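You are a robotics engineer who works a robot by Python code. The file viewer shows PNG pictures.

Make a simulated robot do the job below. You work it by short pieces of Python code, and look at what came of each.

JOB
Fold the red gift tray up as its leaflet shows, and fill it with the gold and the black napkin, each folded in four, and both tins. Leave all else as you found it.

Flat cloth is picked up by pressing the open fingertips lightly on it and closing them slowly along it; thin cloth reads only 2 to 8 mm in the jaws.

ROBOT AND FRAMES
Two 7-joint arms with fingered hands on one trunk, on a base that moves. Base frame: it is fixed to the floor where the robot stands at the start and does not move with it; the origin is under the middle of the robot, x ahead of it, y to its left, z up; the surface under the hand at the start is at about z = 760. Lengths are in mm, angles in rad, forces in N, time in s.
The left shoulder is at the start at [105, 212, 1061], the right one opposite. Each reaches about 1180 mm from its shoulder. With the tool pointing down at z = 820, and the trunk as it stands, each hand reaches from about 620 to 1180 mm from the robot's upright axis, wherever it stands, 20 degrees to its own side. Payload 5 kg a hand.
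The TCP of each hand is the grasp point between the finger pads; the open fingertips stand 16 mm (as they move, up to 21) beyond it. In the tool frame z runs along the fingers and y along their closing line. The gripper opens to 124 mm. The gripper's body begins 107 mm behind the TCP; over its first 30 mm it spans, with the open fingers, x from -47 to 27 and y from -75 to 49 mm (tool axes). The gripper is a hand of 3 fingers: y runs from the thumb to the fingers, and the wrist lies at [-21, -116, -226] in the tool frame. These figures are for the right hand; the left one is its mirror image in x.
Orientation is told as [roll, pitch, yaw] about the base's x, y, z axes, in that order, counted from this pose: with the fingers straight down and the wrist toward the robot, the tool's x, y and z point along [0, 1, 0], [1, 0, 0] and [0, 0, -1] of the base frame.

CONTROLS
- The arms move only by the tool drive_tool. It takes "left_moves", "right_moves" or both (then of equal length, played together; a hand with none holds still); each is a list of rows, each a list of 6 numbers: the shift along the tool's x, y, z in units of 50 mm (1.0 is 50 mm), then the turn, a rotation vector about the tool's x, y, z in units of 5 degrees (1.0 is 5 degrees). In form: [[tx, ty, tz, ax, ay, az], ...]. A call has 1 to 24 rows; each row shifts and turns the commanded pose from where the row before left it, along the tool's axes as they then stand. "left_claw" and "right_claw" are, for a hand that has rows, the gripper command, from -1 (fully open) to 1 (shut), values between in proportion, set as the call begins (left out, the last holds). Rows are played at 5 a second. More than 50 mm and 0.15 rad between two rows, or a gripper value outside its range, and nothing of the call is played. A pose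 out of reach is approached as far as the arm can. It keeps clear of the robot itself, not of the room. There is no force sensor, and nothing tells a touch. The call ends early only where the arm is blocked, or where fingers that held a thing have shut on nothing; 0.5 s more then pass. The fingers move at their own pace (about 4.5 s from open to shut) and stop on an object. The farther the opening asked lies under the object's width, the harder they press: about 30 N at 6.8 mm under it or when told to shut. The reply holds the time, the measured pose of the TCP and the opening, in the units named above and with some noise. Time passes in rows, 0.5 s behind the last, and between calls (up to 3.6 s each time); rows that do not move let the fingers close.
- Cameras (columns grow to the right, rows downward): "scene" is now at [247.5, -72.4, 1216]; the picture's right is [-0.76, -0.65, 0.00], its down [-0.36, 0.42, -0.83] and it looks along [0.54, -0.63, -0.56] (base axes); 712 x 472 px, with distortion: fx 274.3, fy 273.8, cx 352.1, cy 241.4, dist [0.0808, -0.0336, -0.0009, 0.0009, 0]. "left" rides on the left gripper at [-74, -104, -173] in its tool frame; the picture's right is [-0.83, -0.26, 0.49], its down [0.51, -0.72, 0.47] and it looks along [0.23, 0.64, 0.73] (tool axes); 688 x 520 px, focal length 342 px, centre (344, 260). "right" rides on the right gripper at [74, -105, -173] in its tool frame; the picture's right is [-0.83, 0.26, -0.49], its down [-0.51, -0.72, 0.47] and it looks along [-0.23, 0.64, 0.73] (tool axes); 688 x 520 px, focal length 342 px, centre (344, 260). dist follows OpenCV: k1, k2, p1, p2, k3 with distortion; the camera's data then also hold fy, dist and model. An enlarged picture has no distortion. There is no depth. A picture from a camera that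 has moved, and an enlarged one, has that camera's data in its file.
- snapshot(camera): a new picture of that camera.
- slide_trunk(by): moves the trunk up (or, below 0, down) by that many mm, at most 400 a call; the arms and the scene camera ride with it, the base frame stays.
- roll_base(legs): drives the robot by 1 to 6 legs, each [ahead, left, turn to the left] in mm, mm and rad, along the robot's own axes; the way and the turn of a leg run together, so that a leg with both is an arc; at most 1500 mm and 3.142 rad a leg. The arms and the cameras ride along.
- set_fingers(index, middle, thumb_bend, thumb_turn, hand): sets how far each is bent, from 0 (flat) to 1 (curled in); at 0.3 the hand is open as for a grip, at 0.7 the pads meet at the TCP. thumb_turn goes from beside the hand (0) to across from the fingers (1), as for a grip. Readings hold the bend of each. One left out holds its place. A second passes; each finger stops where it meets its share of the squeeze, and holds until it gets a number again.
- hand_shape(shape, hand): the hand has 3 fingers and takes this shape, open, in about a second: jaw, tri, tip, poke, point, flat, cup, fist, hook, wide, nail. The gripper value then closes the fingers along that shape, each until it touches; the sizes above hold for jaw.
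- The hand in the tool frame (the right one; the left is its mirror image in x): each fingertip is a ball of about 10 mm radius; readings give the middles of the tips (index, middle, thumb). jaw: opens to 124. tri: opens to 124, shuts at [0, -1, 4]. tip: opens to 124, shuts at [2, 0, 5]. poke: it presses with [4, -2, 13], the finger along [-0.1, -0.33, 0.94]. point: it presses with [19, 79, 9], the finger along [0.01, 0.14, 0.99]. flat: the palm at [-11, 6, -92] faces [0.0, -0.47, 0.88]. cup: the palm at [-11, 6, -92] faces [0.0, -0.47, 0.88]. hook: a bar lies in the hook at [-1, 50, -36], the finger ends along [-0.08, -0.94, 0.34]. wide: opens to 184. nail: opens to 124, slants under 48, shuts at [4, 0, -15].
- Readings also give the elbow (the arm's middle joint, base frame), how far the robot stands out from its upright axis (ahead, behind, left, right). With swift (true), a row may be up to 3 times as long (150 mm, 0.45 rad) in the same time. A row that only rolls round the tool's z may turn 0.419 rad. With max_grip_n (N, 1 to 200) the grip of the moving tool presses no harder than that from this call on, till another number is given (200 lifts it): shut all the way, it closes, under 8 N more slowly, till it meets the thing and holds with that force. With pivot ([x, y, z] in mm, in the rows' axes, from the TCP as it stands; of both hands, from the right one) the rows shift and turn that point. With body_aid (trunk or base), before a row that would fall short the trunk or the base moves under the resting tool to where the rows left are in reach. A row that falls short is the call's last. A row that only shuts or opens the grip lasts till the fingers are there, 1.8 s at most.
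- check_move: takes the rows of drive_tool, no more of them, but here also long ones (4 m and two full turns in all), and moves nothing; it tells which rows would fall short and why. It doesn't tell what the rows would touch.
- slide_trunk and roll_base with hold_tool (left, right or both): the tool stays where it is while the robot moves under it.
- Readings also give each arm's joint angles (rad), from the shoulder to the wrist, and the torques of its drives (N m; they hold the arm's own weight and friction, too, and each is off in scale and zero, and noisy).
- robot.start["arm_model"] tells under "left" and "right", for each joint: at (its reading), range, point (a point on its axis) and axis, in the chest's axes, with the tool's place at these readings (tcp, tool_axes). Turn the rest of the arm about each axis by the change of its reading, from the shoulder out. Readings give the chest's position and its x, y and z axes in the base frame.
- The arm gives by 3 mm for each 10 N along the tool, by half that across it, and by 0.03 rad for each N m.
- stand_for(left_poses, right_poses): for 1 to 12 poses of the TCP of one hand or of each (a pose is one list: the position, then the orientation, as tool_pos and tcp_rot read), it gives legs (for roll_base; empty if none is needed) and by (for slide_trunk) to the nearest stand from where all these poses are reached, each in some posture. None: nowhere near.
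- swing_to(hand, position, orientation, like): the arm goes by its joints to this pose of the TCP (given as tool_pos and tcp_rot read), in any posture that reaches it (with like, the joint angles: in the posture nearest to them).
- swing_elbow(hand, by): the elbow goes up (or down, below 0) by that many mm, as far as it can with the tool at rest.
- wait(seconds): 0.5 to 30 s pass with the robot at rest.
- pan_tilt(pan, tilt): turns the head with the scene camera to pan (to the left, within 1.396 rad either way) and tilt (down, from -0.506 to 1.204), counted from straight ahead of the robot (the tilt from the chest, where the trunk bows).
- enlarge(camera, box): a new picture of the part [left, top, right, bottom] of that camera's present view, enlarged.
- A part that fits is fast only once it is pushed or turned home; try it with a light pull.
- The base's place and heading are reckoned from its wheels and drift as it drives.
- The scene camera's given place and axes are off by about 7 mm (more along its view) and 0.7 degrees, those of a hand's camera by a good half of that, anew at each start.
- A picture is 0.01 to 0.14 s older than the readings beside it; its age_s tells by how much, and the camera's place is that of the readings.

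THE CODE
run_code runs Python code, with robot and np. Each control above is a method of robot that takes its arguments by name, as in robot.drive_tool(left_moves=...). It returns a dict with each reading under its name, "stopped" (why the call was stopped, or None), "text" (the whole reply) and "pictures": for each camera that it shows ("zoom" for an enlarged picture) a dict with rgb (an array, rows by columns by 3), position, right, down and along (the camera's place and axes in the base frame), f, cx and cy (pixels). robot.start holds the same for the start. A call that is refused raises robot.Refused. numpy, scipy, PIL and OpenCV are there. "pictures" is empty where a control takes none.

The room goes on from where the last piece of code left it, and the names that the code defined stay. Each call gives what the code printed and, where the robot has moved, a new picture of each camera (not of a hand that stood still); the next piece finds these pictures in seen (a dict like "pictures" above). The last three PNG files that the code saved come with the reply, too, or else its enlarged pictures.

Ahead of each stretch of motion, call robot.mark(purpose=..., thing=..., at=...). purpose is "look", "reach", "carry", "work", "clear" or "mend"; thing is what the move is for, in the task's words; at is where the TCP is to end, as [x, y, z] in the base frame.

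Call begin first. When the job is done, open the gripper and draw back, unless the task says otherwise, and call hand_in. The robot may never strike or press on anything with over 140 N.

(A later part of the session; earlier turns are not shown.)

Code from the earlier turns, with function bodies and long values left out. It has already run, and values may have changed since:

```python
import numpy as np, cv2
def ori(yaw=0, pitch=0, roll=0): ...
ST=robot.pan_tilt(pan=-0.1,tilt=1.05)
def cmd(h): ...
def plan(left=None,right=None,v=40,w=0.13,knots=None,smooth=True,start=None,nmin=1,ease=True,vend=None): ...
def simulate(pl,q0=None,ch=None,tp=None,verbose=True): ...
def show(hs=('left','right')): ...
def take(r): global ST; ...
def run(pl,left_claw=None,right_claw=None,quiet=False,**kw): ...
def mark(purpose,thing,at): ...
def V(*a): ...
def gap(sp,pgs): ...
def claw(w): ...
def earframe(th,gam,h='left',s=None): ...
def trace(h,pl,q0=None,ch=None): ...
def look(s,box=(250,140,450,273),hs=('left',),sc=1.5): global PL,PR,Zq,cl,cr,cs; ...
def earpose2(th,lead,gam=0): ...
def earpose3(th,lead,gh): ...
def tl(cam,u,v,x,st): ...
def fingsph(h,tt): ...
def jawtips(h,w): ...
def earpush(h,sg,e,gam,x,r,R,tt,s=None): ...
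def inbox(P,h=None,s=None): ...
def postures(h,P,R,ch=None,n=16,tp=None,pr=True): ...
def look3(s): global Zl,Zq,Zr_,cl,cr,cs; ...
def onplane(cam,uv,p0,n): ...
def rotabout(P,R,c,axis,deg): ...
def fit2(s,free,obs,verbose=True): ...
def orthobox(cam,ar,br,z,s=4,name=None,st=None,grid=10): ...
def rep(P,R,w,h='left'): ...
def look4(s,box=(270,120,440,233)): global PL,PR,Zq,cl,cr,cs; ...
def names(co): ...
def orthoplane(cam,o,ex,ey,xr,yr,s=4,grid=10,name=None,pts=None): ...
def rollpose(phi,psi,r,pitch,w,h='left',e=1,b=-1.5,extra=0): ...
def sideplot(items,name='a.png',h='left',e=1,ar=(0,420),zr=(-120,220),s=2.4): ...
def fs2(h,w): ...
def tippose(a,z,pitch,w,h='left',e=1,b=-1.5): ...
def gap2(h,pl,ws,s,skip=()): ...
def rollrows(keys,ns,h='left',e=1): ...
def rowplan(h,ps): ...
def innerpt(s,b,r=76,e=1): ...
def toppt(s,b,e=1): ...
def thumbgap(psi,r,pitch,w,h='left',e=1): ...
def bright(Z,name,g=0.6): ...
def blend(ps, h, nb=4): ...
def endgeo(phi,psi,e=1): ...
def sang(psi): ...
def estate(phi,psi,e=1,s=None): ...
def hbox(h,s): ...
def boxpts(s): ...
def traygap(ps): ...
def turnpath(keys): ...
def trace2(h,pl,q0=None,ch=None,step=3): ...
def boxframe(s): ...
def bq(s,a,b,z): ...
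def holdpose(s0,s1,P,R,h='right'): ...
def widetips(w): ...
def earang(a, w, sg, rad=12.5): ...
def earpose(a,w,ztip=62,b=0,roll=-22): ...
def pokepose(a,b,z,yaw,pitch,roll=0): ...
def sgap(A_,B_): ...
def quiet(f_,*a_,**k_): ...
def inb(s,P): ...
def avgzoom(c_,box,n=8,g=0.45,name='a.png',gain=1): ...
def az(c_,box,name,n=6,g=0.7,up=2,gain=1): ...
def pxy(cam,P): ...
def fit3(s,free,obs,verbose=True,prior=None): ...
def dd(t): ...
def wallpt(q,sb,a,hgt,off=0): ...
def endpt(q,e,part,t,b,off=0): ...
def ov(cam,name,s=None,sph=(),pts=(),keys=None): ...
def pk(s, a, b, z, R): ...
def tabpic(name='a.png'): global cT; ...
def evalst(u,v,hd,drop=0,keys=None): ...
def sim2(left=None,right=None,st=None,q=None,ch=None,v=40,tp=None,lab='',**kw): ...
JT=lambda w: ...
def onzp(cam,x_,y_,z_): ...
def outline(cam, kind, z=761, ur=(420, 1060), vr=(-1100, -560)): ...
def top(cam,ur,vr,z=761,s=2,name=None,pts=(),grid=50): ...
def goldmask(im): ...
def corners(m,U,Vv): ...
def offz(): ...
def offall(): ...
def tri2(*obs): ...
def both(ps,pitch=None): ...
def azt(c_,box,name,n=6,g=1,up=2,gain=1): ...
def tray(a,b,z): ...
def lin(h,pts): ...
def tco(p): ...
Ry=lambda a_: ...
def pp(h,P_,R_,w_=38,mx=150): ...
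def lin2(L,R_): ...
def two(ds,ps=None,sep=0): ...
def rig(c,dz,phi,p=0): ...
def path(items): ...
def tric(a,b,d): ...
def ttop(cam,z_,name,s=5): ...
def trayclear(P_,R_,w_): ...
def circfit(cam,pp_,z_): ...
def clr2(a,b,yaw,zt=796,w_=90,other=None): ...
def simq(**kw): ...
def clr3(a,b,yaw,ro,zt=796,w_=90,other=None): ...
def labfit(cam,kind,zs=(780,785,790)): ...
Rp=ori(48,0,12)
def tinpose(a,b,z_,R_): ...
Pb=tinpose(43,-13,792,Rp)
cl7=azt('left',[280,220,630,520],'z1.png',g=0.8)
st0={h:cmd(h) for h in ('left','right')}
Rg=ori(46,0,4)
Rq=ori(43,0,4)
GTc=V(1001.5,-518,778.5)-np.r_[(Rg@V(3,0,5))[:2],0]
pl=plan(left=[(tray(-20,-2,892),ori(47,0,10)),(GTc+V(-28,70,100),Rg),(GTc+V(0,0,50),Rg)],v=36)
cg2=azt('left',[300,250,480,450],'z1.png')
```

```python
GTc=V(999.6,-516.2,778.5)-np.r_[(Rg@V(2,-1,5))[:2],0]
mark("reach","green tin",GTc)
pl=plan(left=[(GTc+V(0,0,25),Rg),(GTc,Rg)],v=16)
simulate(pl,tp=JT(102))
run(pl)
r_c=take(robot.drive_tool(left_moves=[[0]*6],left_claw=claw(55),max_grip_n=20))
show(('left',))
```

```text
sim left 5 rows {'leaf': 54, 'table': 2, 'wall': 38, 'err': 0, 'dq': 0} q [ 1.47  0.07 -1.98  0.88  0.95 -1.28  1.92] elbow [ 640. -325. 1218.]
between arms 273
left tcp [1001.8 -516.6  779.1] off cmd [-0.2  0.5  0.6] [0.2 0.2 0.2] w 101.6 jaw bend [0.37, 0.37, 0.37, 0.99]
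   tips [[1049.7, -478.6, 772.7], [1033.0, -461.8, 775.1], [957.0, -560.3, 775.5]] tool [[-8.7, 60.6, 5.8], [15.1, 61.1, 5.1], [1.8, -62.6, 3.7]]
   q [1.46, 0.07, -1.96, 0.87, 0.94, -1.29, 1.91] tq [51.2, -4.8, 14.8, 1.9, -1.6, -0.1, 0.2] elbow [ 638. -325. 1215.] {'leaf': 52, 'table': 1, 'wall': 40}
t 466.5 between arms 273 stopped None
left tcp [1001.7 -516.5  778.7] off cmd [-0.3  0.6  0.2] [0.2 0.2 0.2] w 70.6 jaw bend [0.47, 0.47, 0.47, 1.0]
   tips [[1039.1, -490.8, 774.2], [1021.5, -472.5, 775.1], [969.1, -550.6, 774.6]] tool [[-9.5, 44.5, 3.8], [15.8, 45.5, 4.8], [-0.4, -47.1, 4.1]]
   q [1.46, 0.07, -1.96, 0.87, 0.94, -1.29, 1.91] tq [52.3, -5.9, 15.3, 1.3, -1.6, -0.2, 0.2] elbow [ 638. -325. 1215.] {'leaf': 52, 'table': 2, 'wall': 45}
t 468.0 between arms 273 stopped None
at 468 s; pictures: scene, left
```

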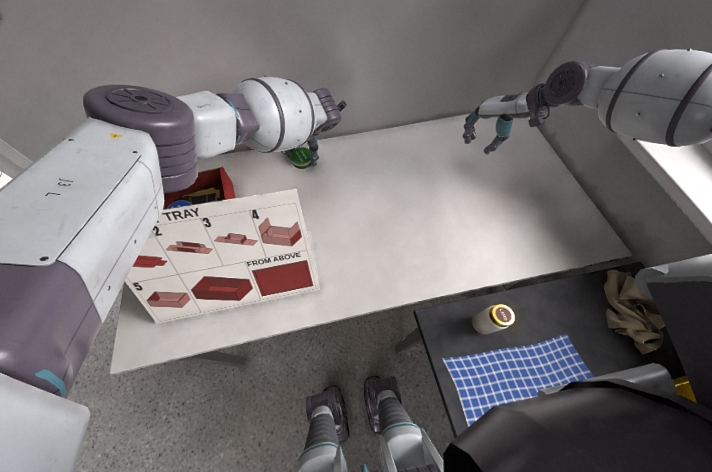

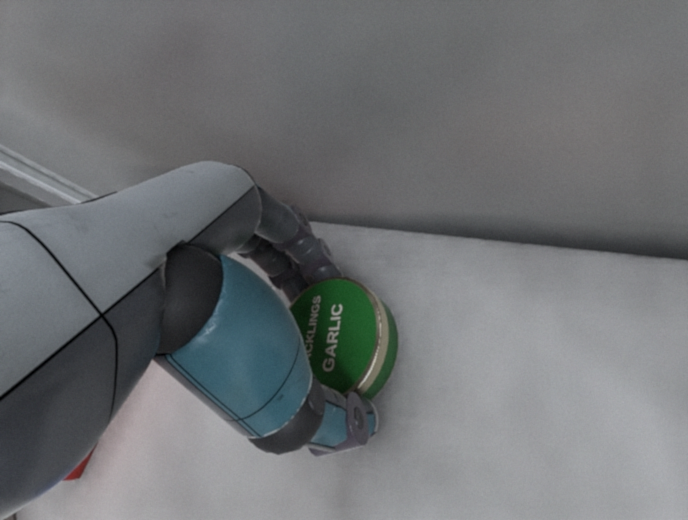

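```python
Pg=tinpose(-43,-4,789,Rq)
mark("carry","green tin",Pg)
pts_=[(GTc+V(-4,6,52),Rg),(V(950,-410,893),ori(45,0,4)),(tinpose(-72,4,891,Rq),Rq),(tinpose(-43,-4,866,Rq),Rq)]
pl=plan(left=pts_,v=32)
simulate(pl,tp=JT(72))
zs=[np.round(tco(p_[0])).tolist() for p_ in pl['left']];print(zs)
assert all(z_[2]>880 for z_ in zs if -175<z_[0]<-64)
run(pl)
cl8=azt('left',[230,180,560,480],'z1.png',g=0.8)
```

```text
sim left 15 rows {'leaf': 52, 'table': 1, 'wall': 45, 'err': 0, 'dq': 1} q [ 1.68  0.82 -2.07  1.72  0.76 -1.28  1.97] elbow [ 535.    3. 1323.]
between arms 273
[[-362.0, 100.0, 778.0], [-361.0, 100.0, 795.0], [-357.0, 98.0, 823.0], [-344.0, 93.0, 849.0], [-321.0, 85.0, 868.0], [-296.0, 76.0, 882.0], [-268.0, 67.0, 891.0], [-240.0, 57.0, 893.0], [-211.0, 48.0, 893.0], [-182.0, 39.0, 893.0], [-153.0, 30.0, 893.0], [-124.0, 21.0, 892.0], [-95.0, 13.0, 892.0], [-66.0, 5.0, 889.0], [-52.0, 1.0, 875.0], [-44.0, -1.0, 866.0]]
left tcp [ 865.1 -212.8  867.3] off cmd [-0.6  0.2  1.3] [-0.2  0.   0.3] w 70.0 jaw bend [0.47, 0.48, 0.47, 1.0]
   tips [[903.8, -189.0, 862.8], [886.4, -171.5, 863.6], [830.8, -245.1, 863.3]] tool [[-9.5, 44.5, 3.8], [15.1, 43.8, 4.6], [-0.4, -47.1, 4.1]]
   q [1.69, 0.81, -2.1, 1.72, 0.78, -1.27, 1.99] tq [41.1, -2.6, 19.4, 3.6, -1.5, -0.3, 0.1] elbow [ 537.    0. 1330.] {'leaf': 59, 'table': 91, 'wall': 181}
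t 471.5 between arms 273 stopped None
at 472 s; pictures: scene, left, z1.png
```

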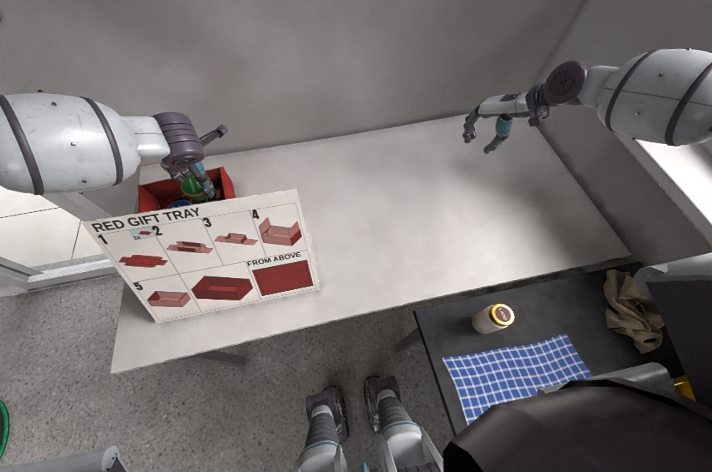

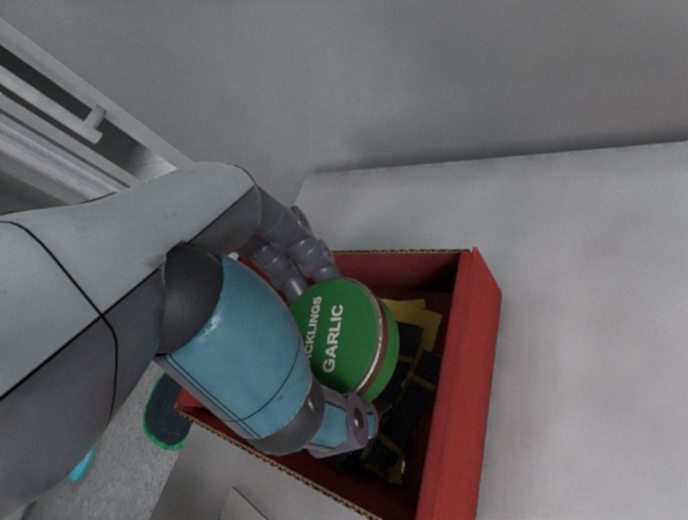

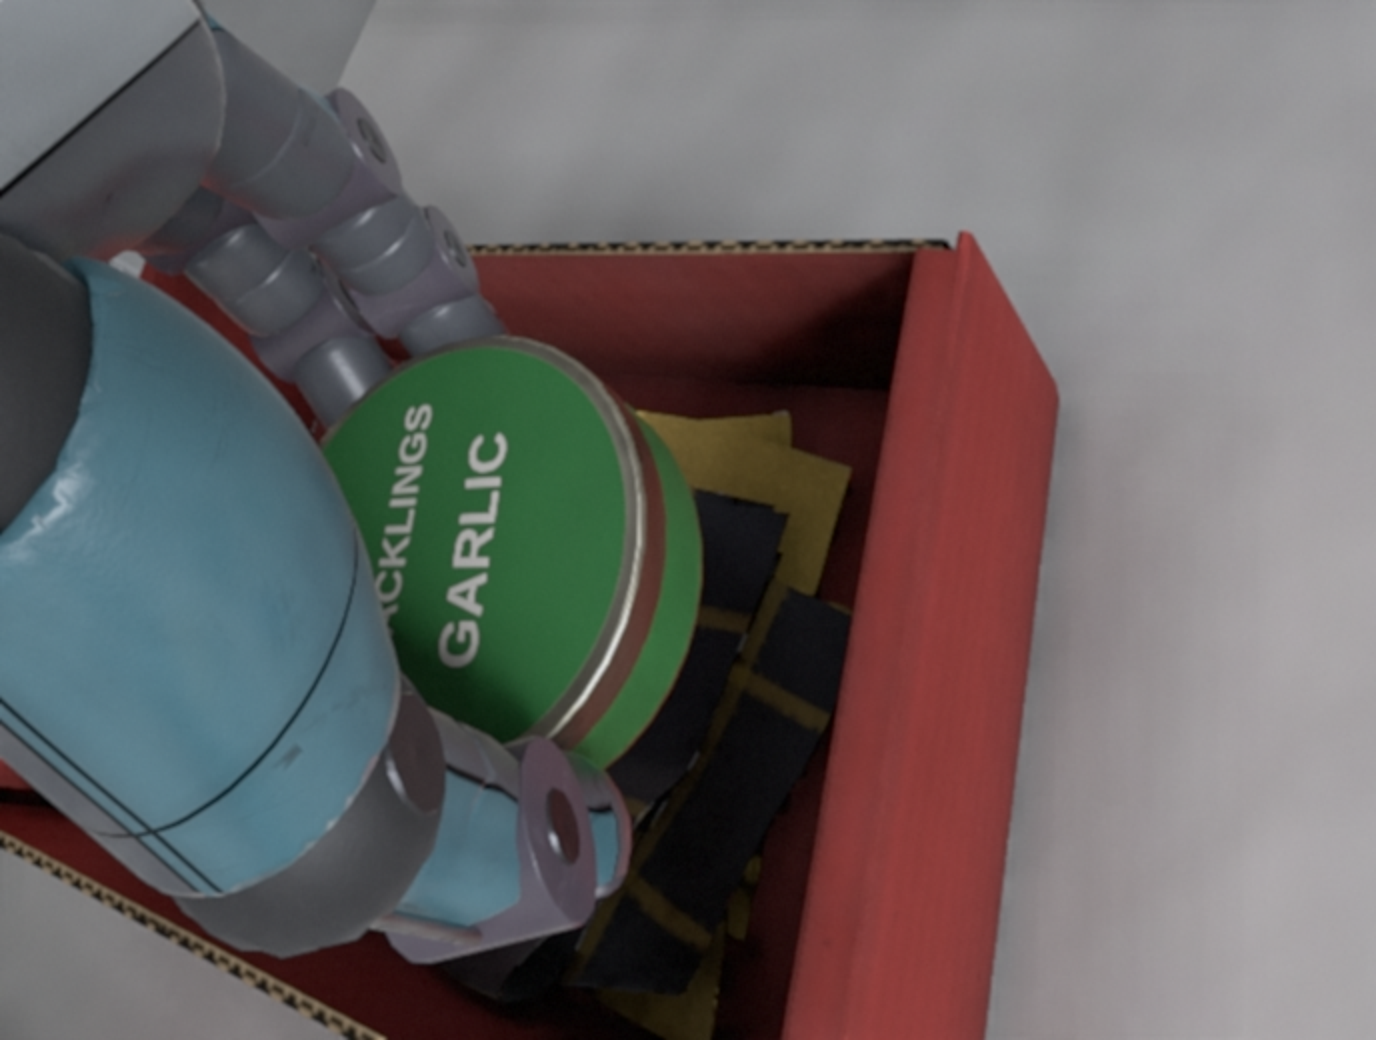

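```python
for nm,p_ in dict(far1=(480,254),far2=(915,252),r1=(880,430),r2=(785,1030),near1=(5,838),near2=(380,1036)).items(): print(nm,tco(onzp(cl8,*p_,842)).round(1))
labfit(cl8,'green',zs=(873,))
print(tco(Pg),trayclear(Pg,Rq,85))
```

```text
far1 [ -4.7  68.2 842. ]
far2 [-106.4   67.3  842. ]
r1 [-105.3   32.8  842. ]
r2 [-105.8  -59.5  842. ]
near1 [ 84.8 -84.1 842. ]
near2 [-35.5 -84.4 842. ]
green 873 (array([ 870.9, -221.9,   29.1]), np.float64(16.87))
[-44.0993984   -1.31509497 789.        ] {'left': 99, 'right': 14, 'far': 10, 'near': 18}
at 472 s; pictures: none, as the robot has not moved
```

```python
Rq=ori(42,0,4);Pg=tinpose(-42.5,-6.5,788,Rq)
pl=plan(left=[(Pg+V(0,0,50),Rq),(Pg+V(0,0,20),Rq),(Pg,Rq)],v=15)
simulate(pl,tp=JT(72))
run(pl)
cl9=azt('left',[230,180,560,480],'z1.png',g=0.8)
```

```text
sim left 7 rows {'leaf': 20, 'table': 11, 'wall': 181, 'err': 0, 'dq': 0} q [ 1.58  0.75 -2.12  1.61  0.7  -1.18  2.04] elbow [ 548.  -20. 1288.]
between arms 273
left tcp [ 862.6 -212.9  788.3] off cmd [-0.5 -0.1  0.3] [0.1 0.2 0.2] w 70.0 jaw bend [0.47, 0.48, 0.47, 1.0]
   tips [[901.7, -189.8, 783.8], [884.6, -172.1, 784.8], [827.7, -244.6, 784.2]] tool [[-9.5, 44.5, 3.8], [15.1, 43.8, 4.6], [-0.4, -47.1, 4.1]]
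   q [1.57, 0.76, -2.11, 1.62, 0.7, -1.2, 2.03] tq [42.8, 0.4, 19.1, 4.6, -1.6, -0.5, 0.2] elbow [ 547.  -19. 1285.] {'leaf': 20, 'table': 13, 'wall': 183}
t 473.2 between arms 273 stopped None
at 473 s; pictures: scene, left, z1.png
```

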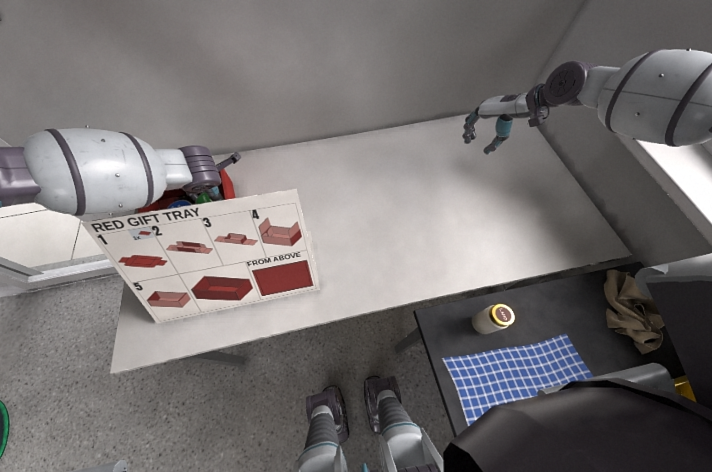

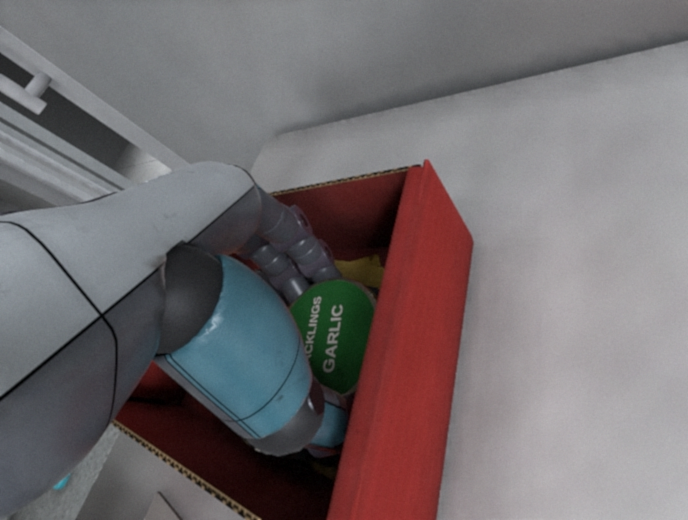

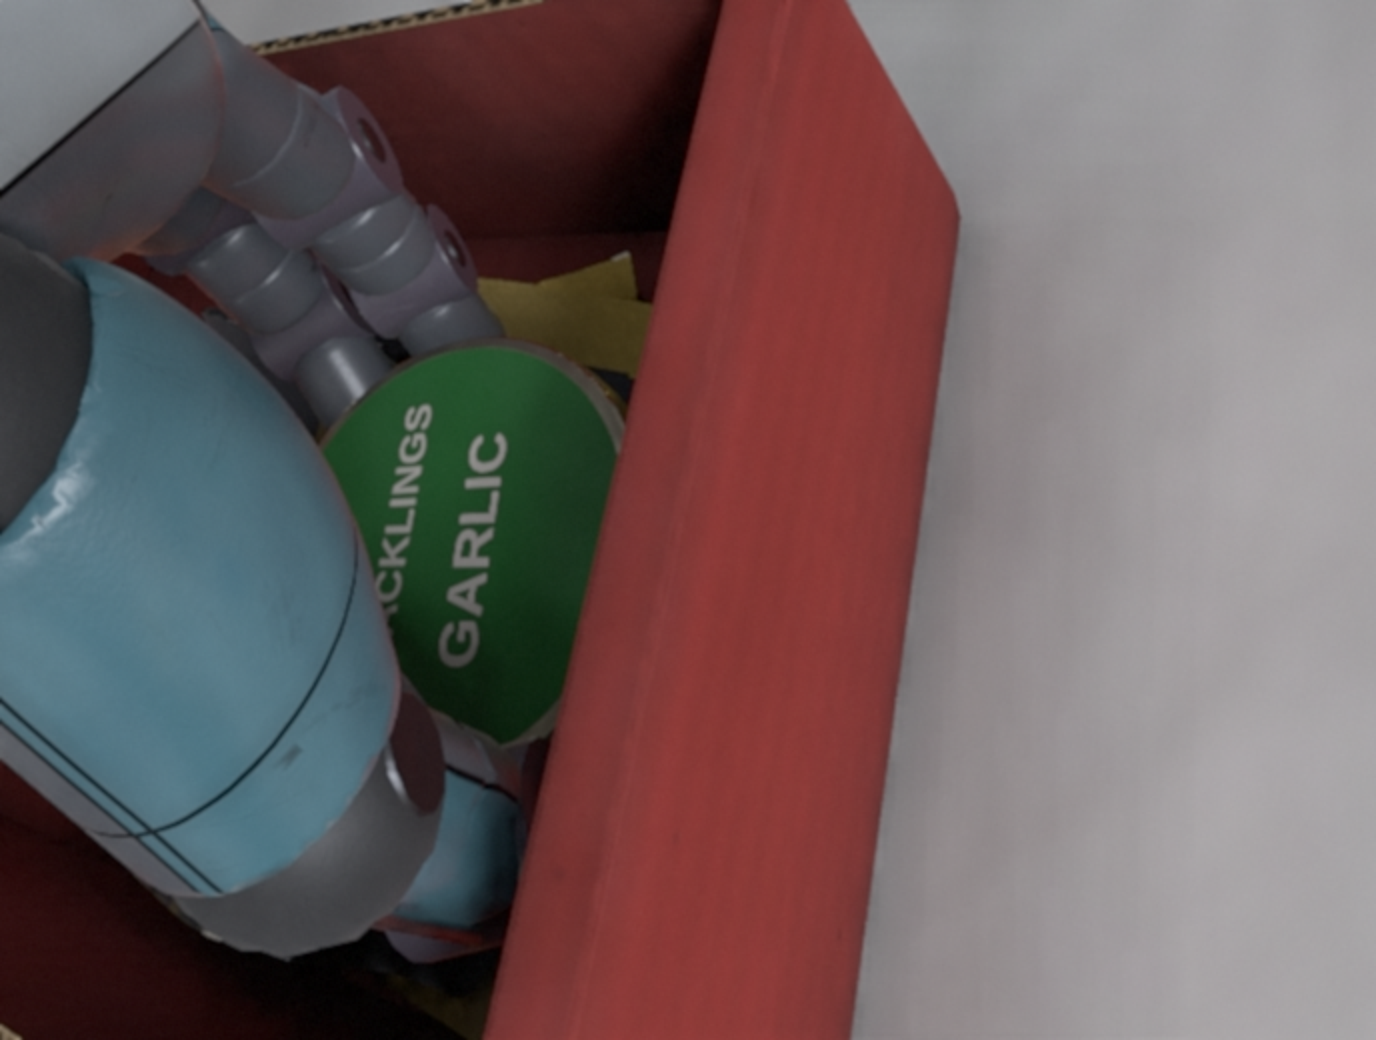

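```python
Pend=tray(25,-5,925)
mark("clear","green tin",Pend)
r_c=take(robot.drive_tool(left_moves=[[0]*6],left_claw=claw(85)))
show(('left',))
assert ST is not None
pl=plan(left=[(Pg+V(0,0,45),Rq),(Pg+V(0,4,90),Rq),(Pend,ori(50,0,4))],v=26)
simulate(pl,tp=JT(86))
print([min(trayclear(P_,R_,86).values()) for P_,R_ in pl['left']])
```

```text
left tcp [ 862.3 -212.9  787.8] off cmd [-0.7 -0.1 -0.2] [0.1 0.1 0.3] w 86.8 jaw bend [0.42, 0.42, 0.42, 0.99]
   tips [[906.1, -183.5, 782.0], [890.7, -165.4, 783.8], [822.1, -249.5, 783.6]] tool [[-8.1, 52.2, 5.2], [15.7, 52.9, 5.1], [-0.3, -54.4, 4.2]]
   q [1.57, 0.76, -2.11, 1.61, 0.7, -1.2, 2.03] tq [42.1, -0.4, 18.5, 4.8, -1.6, -0.4, 0.2] elbow [ 547.  -19. 1285.] {'leaf': 19, 'table': 11, 'wall': 183}
t 474.3 between arms 273 stopped None
sim left 9 rows {'leaf': 19, 'table': 11, 'wall': 182, 'err': 0, 'dq': 0} q [ 1.77  0.94 -2.07  1.78  0.84 -1.34  1.94] elbow [ 494.   44. 1356.]
between arms 273
[12, 12, 13, 17, 26, 42, 57, 67, 72, 75]
at 474 s; pictures: scene, left
```

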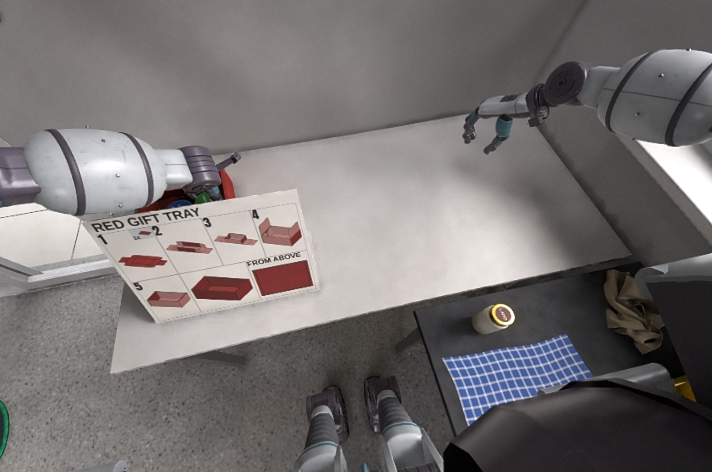

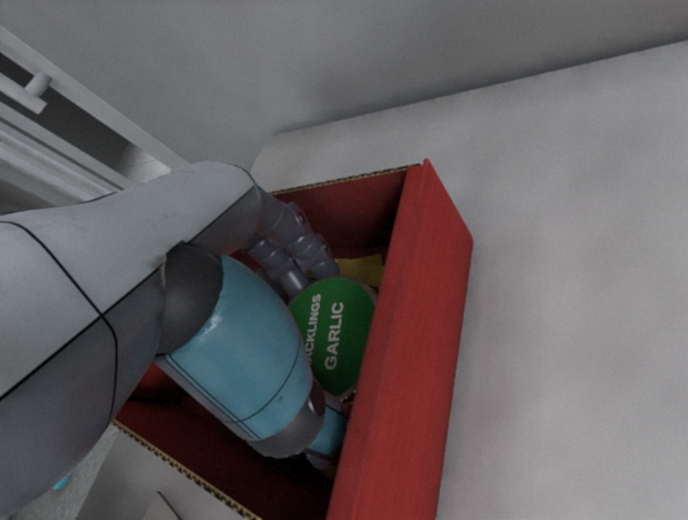

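```python
Pend=tray(45,-12,975)
mark("clear","green tin",Pend)
pl=plan(left=[(Pg+V(0,0,45),Rq),(Pg+V(0,4,95),Rq),(Pend,ori(52,0,4))],v=28)
simulate(pl,tp=JT(86))
print([min(trayclear(P_,R_,86).values()) for P_,R_ in pl['left']])
run(pl)
cf=azt('left',[300,260,560,520],'z1.png',g=0.75,n=8)
cs_=az('scene',[120,150,260,240],'z2.png')
show(('left','right'))
```

```text
sim left 10 rows {'leaf': 19, 'table': 11, 'wall': 182, 'err': 0, 'dq': 0} q [ 1.84  1.01 -2.06  1.83  0.88 -1.4   1.91] elbow [ 471.   63. 1377.]
between arms 273
[12, 12, 13, 20, 33, 55, 76, 94, 109, 117, 120]
left tcp [ 843.5 -125.6  975.6] off cmd [-1.6  0.1  0.6] [-0.3 -0.2  0.1] w 86.4 jaw bend [0.42, 0.42, 0.42, 0.99]
   tips [[882.4, -89.5, 970.4], [863.3, -74.0, 971.4], [810.0, -168.5, 971.6]] tool [[-8.9, 52.4, 4.5], [15.7, 52.9, 5.1], [-0.3, -54.4, 4.2]]
   q [1.85, 1.01, -2.06, 1.83, 0.88, -1.4, 1.91] tq [37.2, -6.0, 20.6, 2.7, -1.7, -0.3, 0.2] elbow [ 470.   64. 1378.] {'leaf': 115, 'table': 199, 'wall': 205}
t 476.7 between arms 273 stopped None
left tcp [ 843.5 -125.6  975.6] off cmd [-1.6  0.1  0.6] [-0.3 -0.2  0.1] w 86.4 jaw bend [0.42, 0.42, 0.42, 0.99]
   tips [[882.4, -89.5, 970.4], [863.3, -74.0, 971.4], [810.0, -168.5, 971.6]] tool [[-8.9, 52.4, 4.5], [15.7, 52.9, 5.1], [-0.3, -54.4, 4.2]]
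   q [1.85, 1.01, -2.06, 1.83, 0.88, -1.4, 1.91] tq [37.2, -6.0, 20.6, 2.7, -1.7, -0.3, 0.2] elbow [ 470.   64. 1378.] {'leaf': 115, 'table': 199, 'wall': 205}
right tcp [  829.6 -1049.8   884.9] off cmd [-0.4  0.2 -0.1] [-0.1  0.1 -0. ] w 42.2 jaw bend [0.56, 0.56, 0.57, 1.0]
   tips [[852.8, -1026.9, 879.8], [864.9, -1047.5, 879.5], [801.4, -1066.6, 880.9]] tool [[8.2, 31.5, 5.0], [-15.7, 31.8, 5.3], [-0.5, -32.8, 4.1]]
   q [1.35, 1.25, -1.61, 1.48, 1.8, -0.55, -0.5] tq [27.3, 16.4, 19.1, -3.1, 0.6, 0.7, 0.9] elbow [  343. -1188.  1294.] {'leaf': 513, 'table': 109, 'wall': 214}
t 476.7 between arms 273 stopped None
at 477 s; pictures: scene, left, z1.png, z2.png
```

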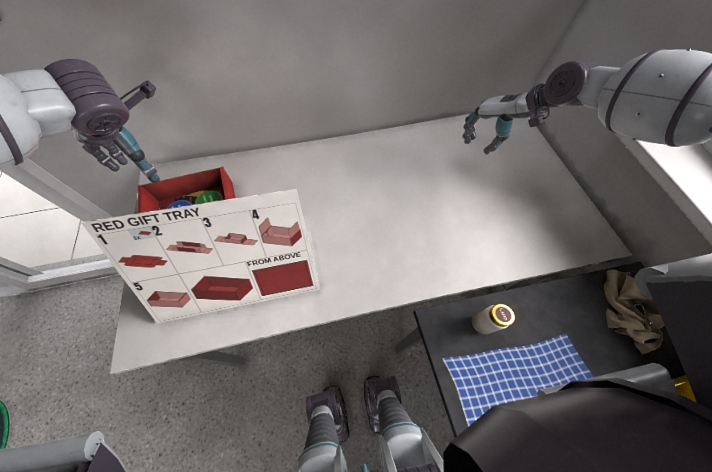

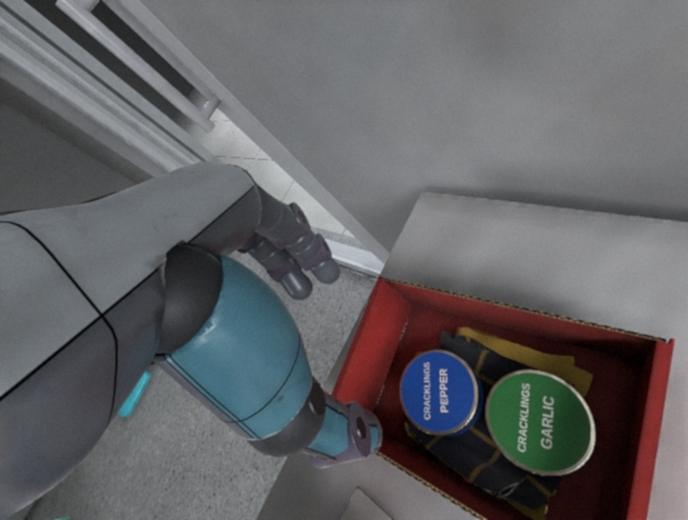

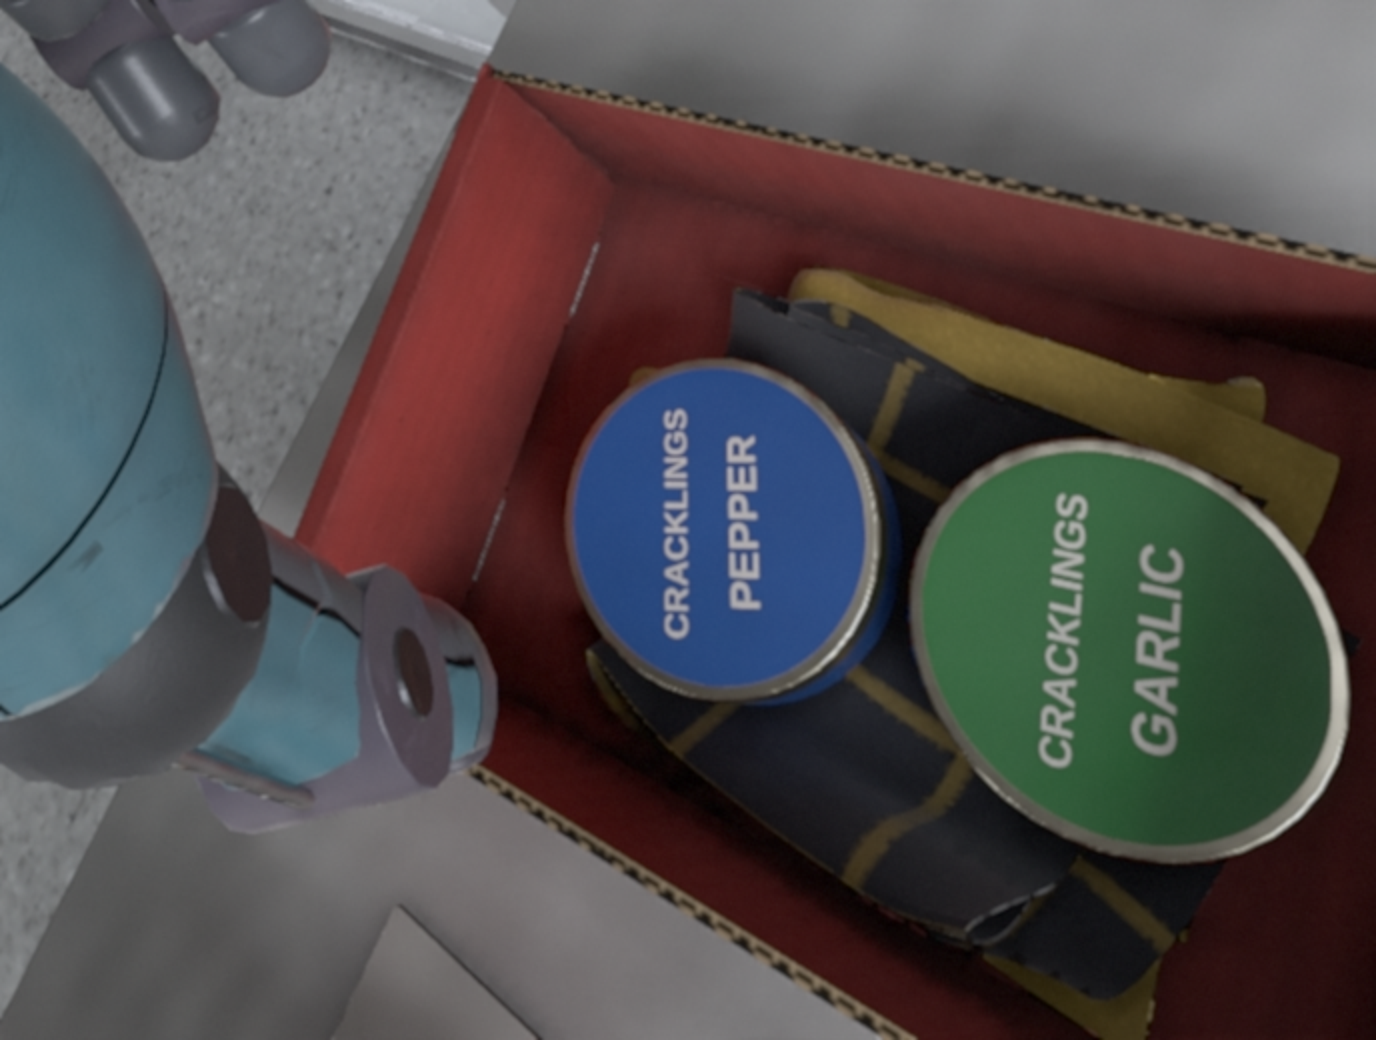

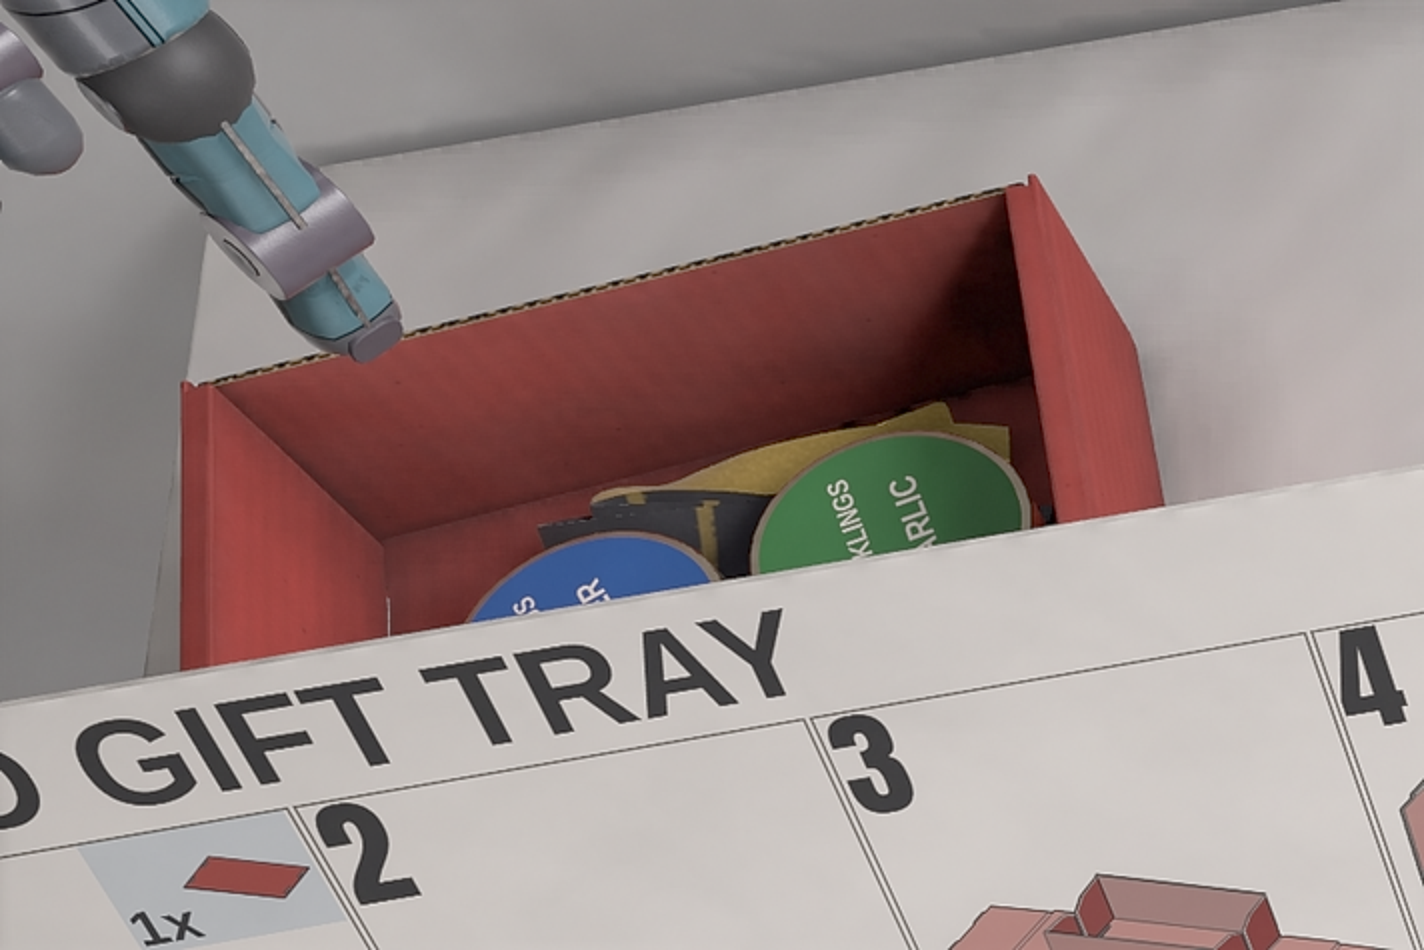

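```python
mark("clear","red gift tray",Pend)
r_c=take(robot.drive_tool(left_moves=[[0]*6],right_moves=[[0]*6],left_claw=-1,right_claw=-1))
show(('left','right'))
cf2=azt('left',[360,260,688,520],'z1.png',g=0.7,n=8)
labfit(cf2,'blue',zs=(790,795));labfit(cf2,'green',zs=(790,795))
ttop(cf2,764,'z2.png')
```

```text
left tcp [ 844.1 -126.2  975.3] off cmd [-1.  -0.6  0.3] [-0.3 -0.1  0.1] w 116.0 jaw bend [0.31, 0.3, 0.34, 0.97]
   tips [[895.0, -75.7, 970.2], [875.6, -59.4, 971.1], [799.1, -183.4, 973.4]] tool [[-9.5, 71.1, 4.3], [15.9, 72.0, 5.0], [0.2, -72.8, 2.1]]
   q [1.85, 1.01, -2.06, 1.83, 0.88, -1.4, 1.91] tq [37.3, -5.2, 20.9, 3.5, -1.6, -0.3, 0.2] elbow [ 470.   63. 1378.] {'leaf': 104, 'table': 199, 'wall': 194}
right tcp [  829.8 -1050.    884.7] off cmd [-0.2 -0.  -0.3] [-0.1  0.1 -0. ] w 117.2 jaw bend [0.3, 0.3, 0.34, 0.97]
   tips [[887.5, -1007.1, 880.5], [899.4, -1028.3, 879.3], [766.7, -1084.0, 882.9]] tool [[8.3, 71.5, 4.0], [-16.0, 71.2, 5.2], [2.1, -71.6, 2.0]]
   q [1.35, 1.25, -1.61, 1.48, 1.8, -0.55, -0.5] tq [26.6, 14.8, 17.5, -4.0, 0.6, 0.7, 0.8] elbow [  343. -1188.  1294.] {'leaf': 513, 'table': 108, 'wall': 189}
t 478.7 between arms 273 stopped None
blue 790 (array([ 841.6, -127.8,   37.3]), np.float64(0.35))
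blue 795 (array([ 841.7, -129.7,   36.7]), np.float64(0.35))
green 790 (array([ 860.6, -214.1,   37.4]), np.float64(0.29))
green 795 (array([ 860.5, -214.8,   36.9]), np.float64(0.28))
at 479 s; pictures: scene, right, left, z1.png, z2.png
```

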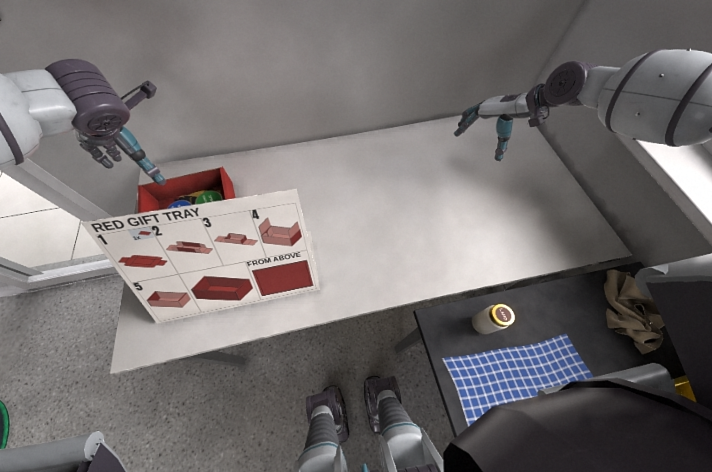

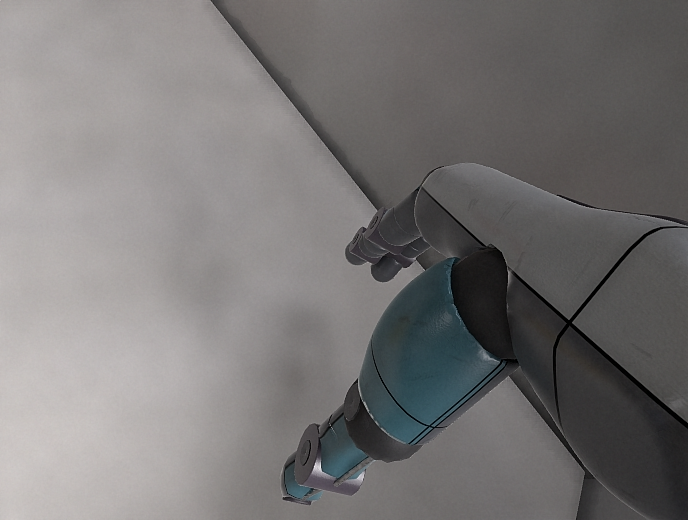

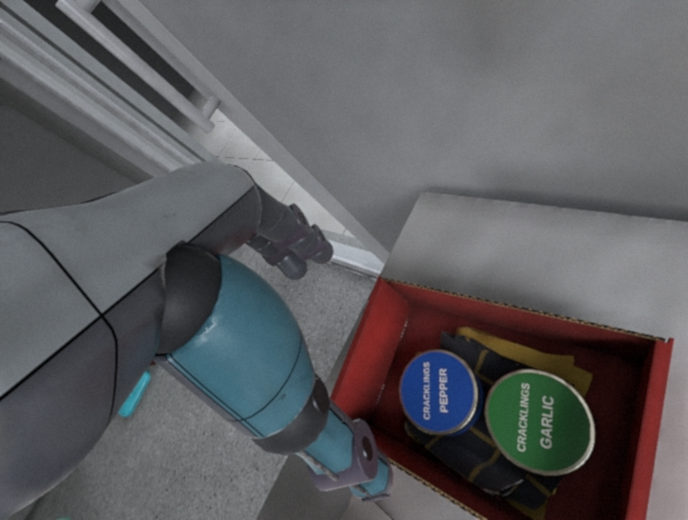

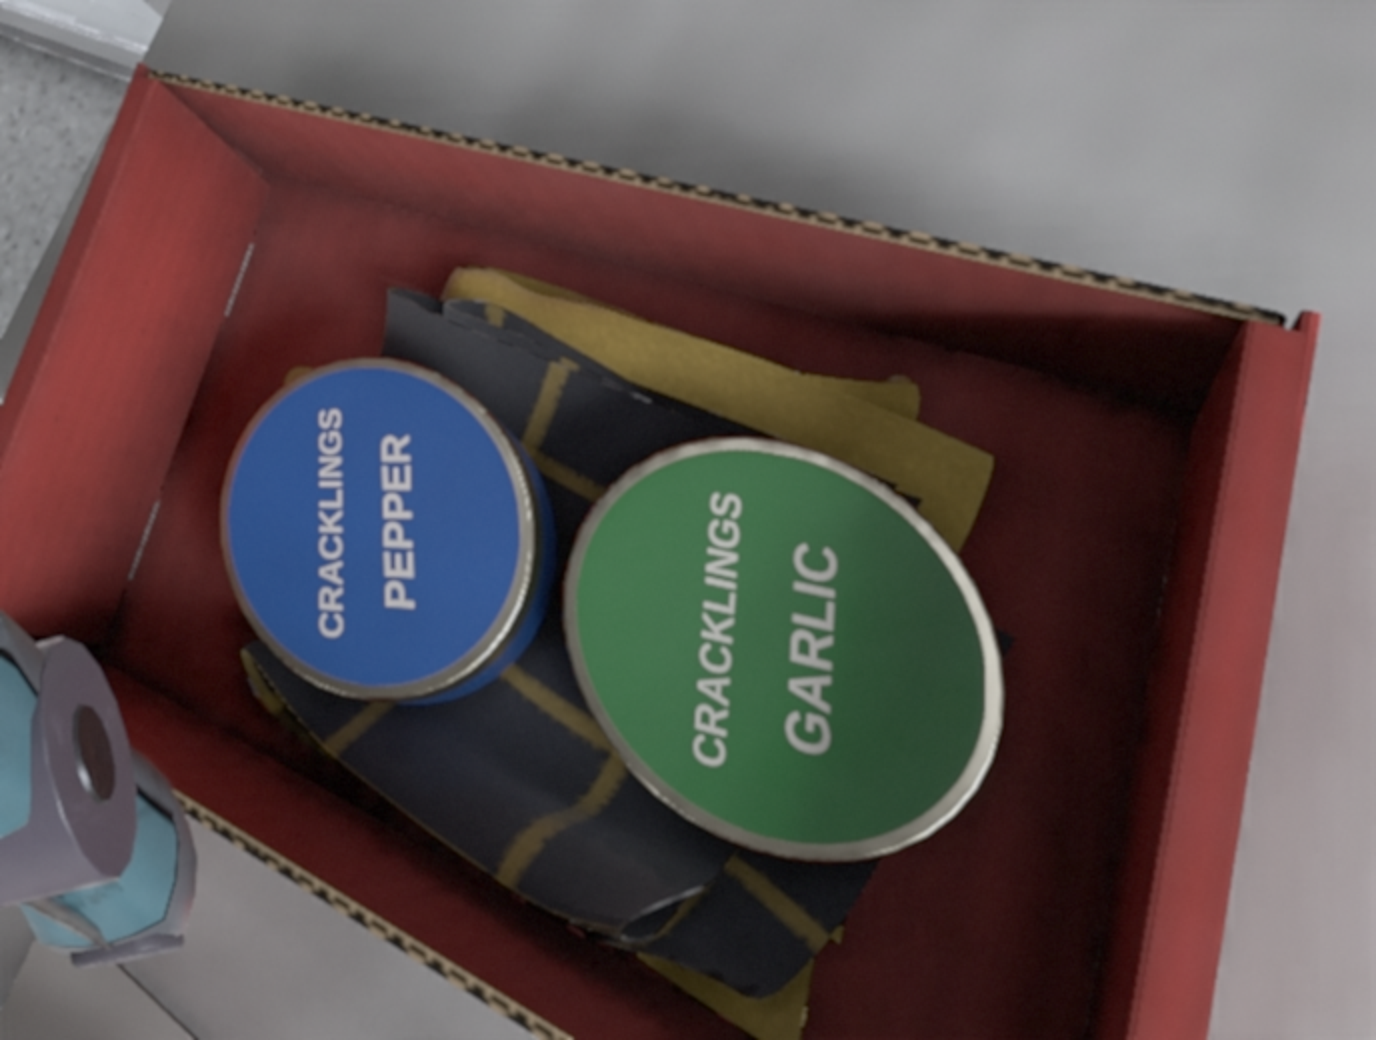

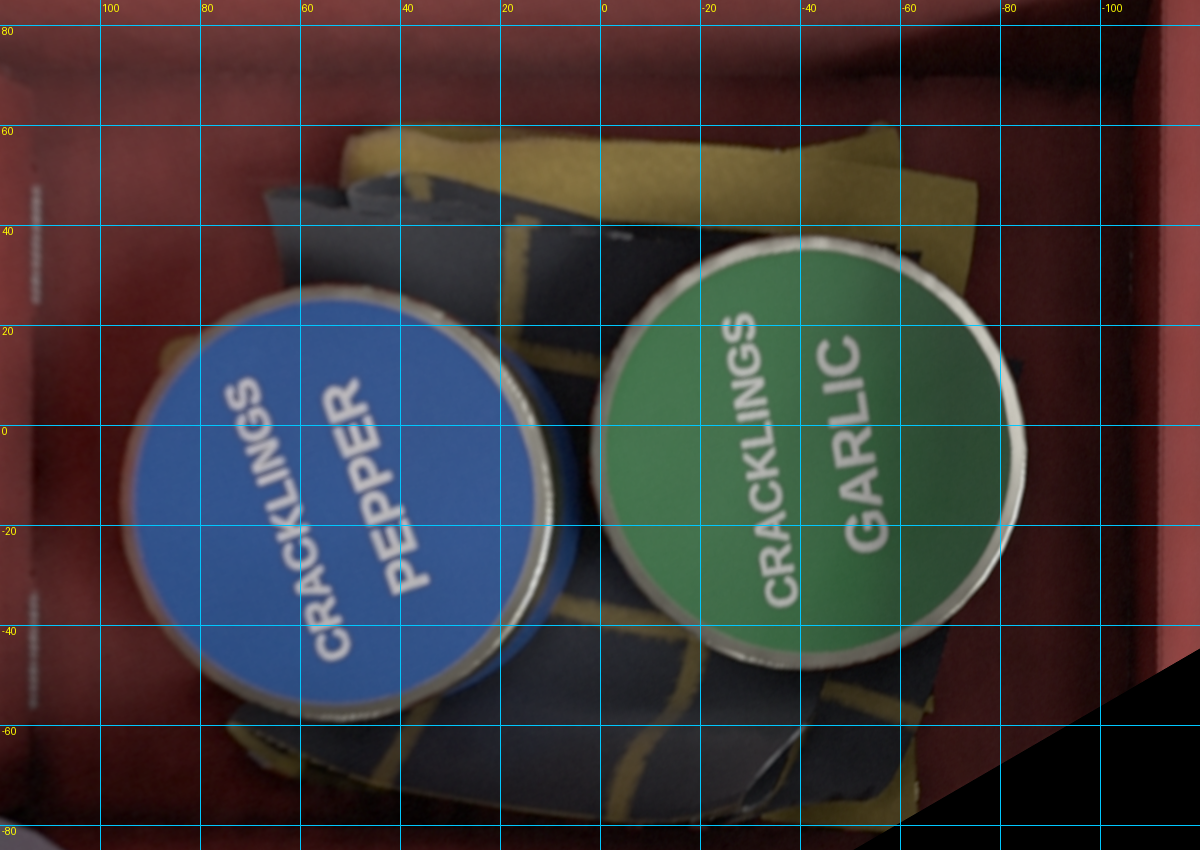

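Request:
hand_in()

```text
Handed in.
```

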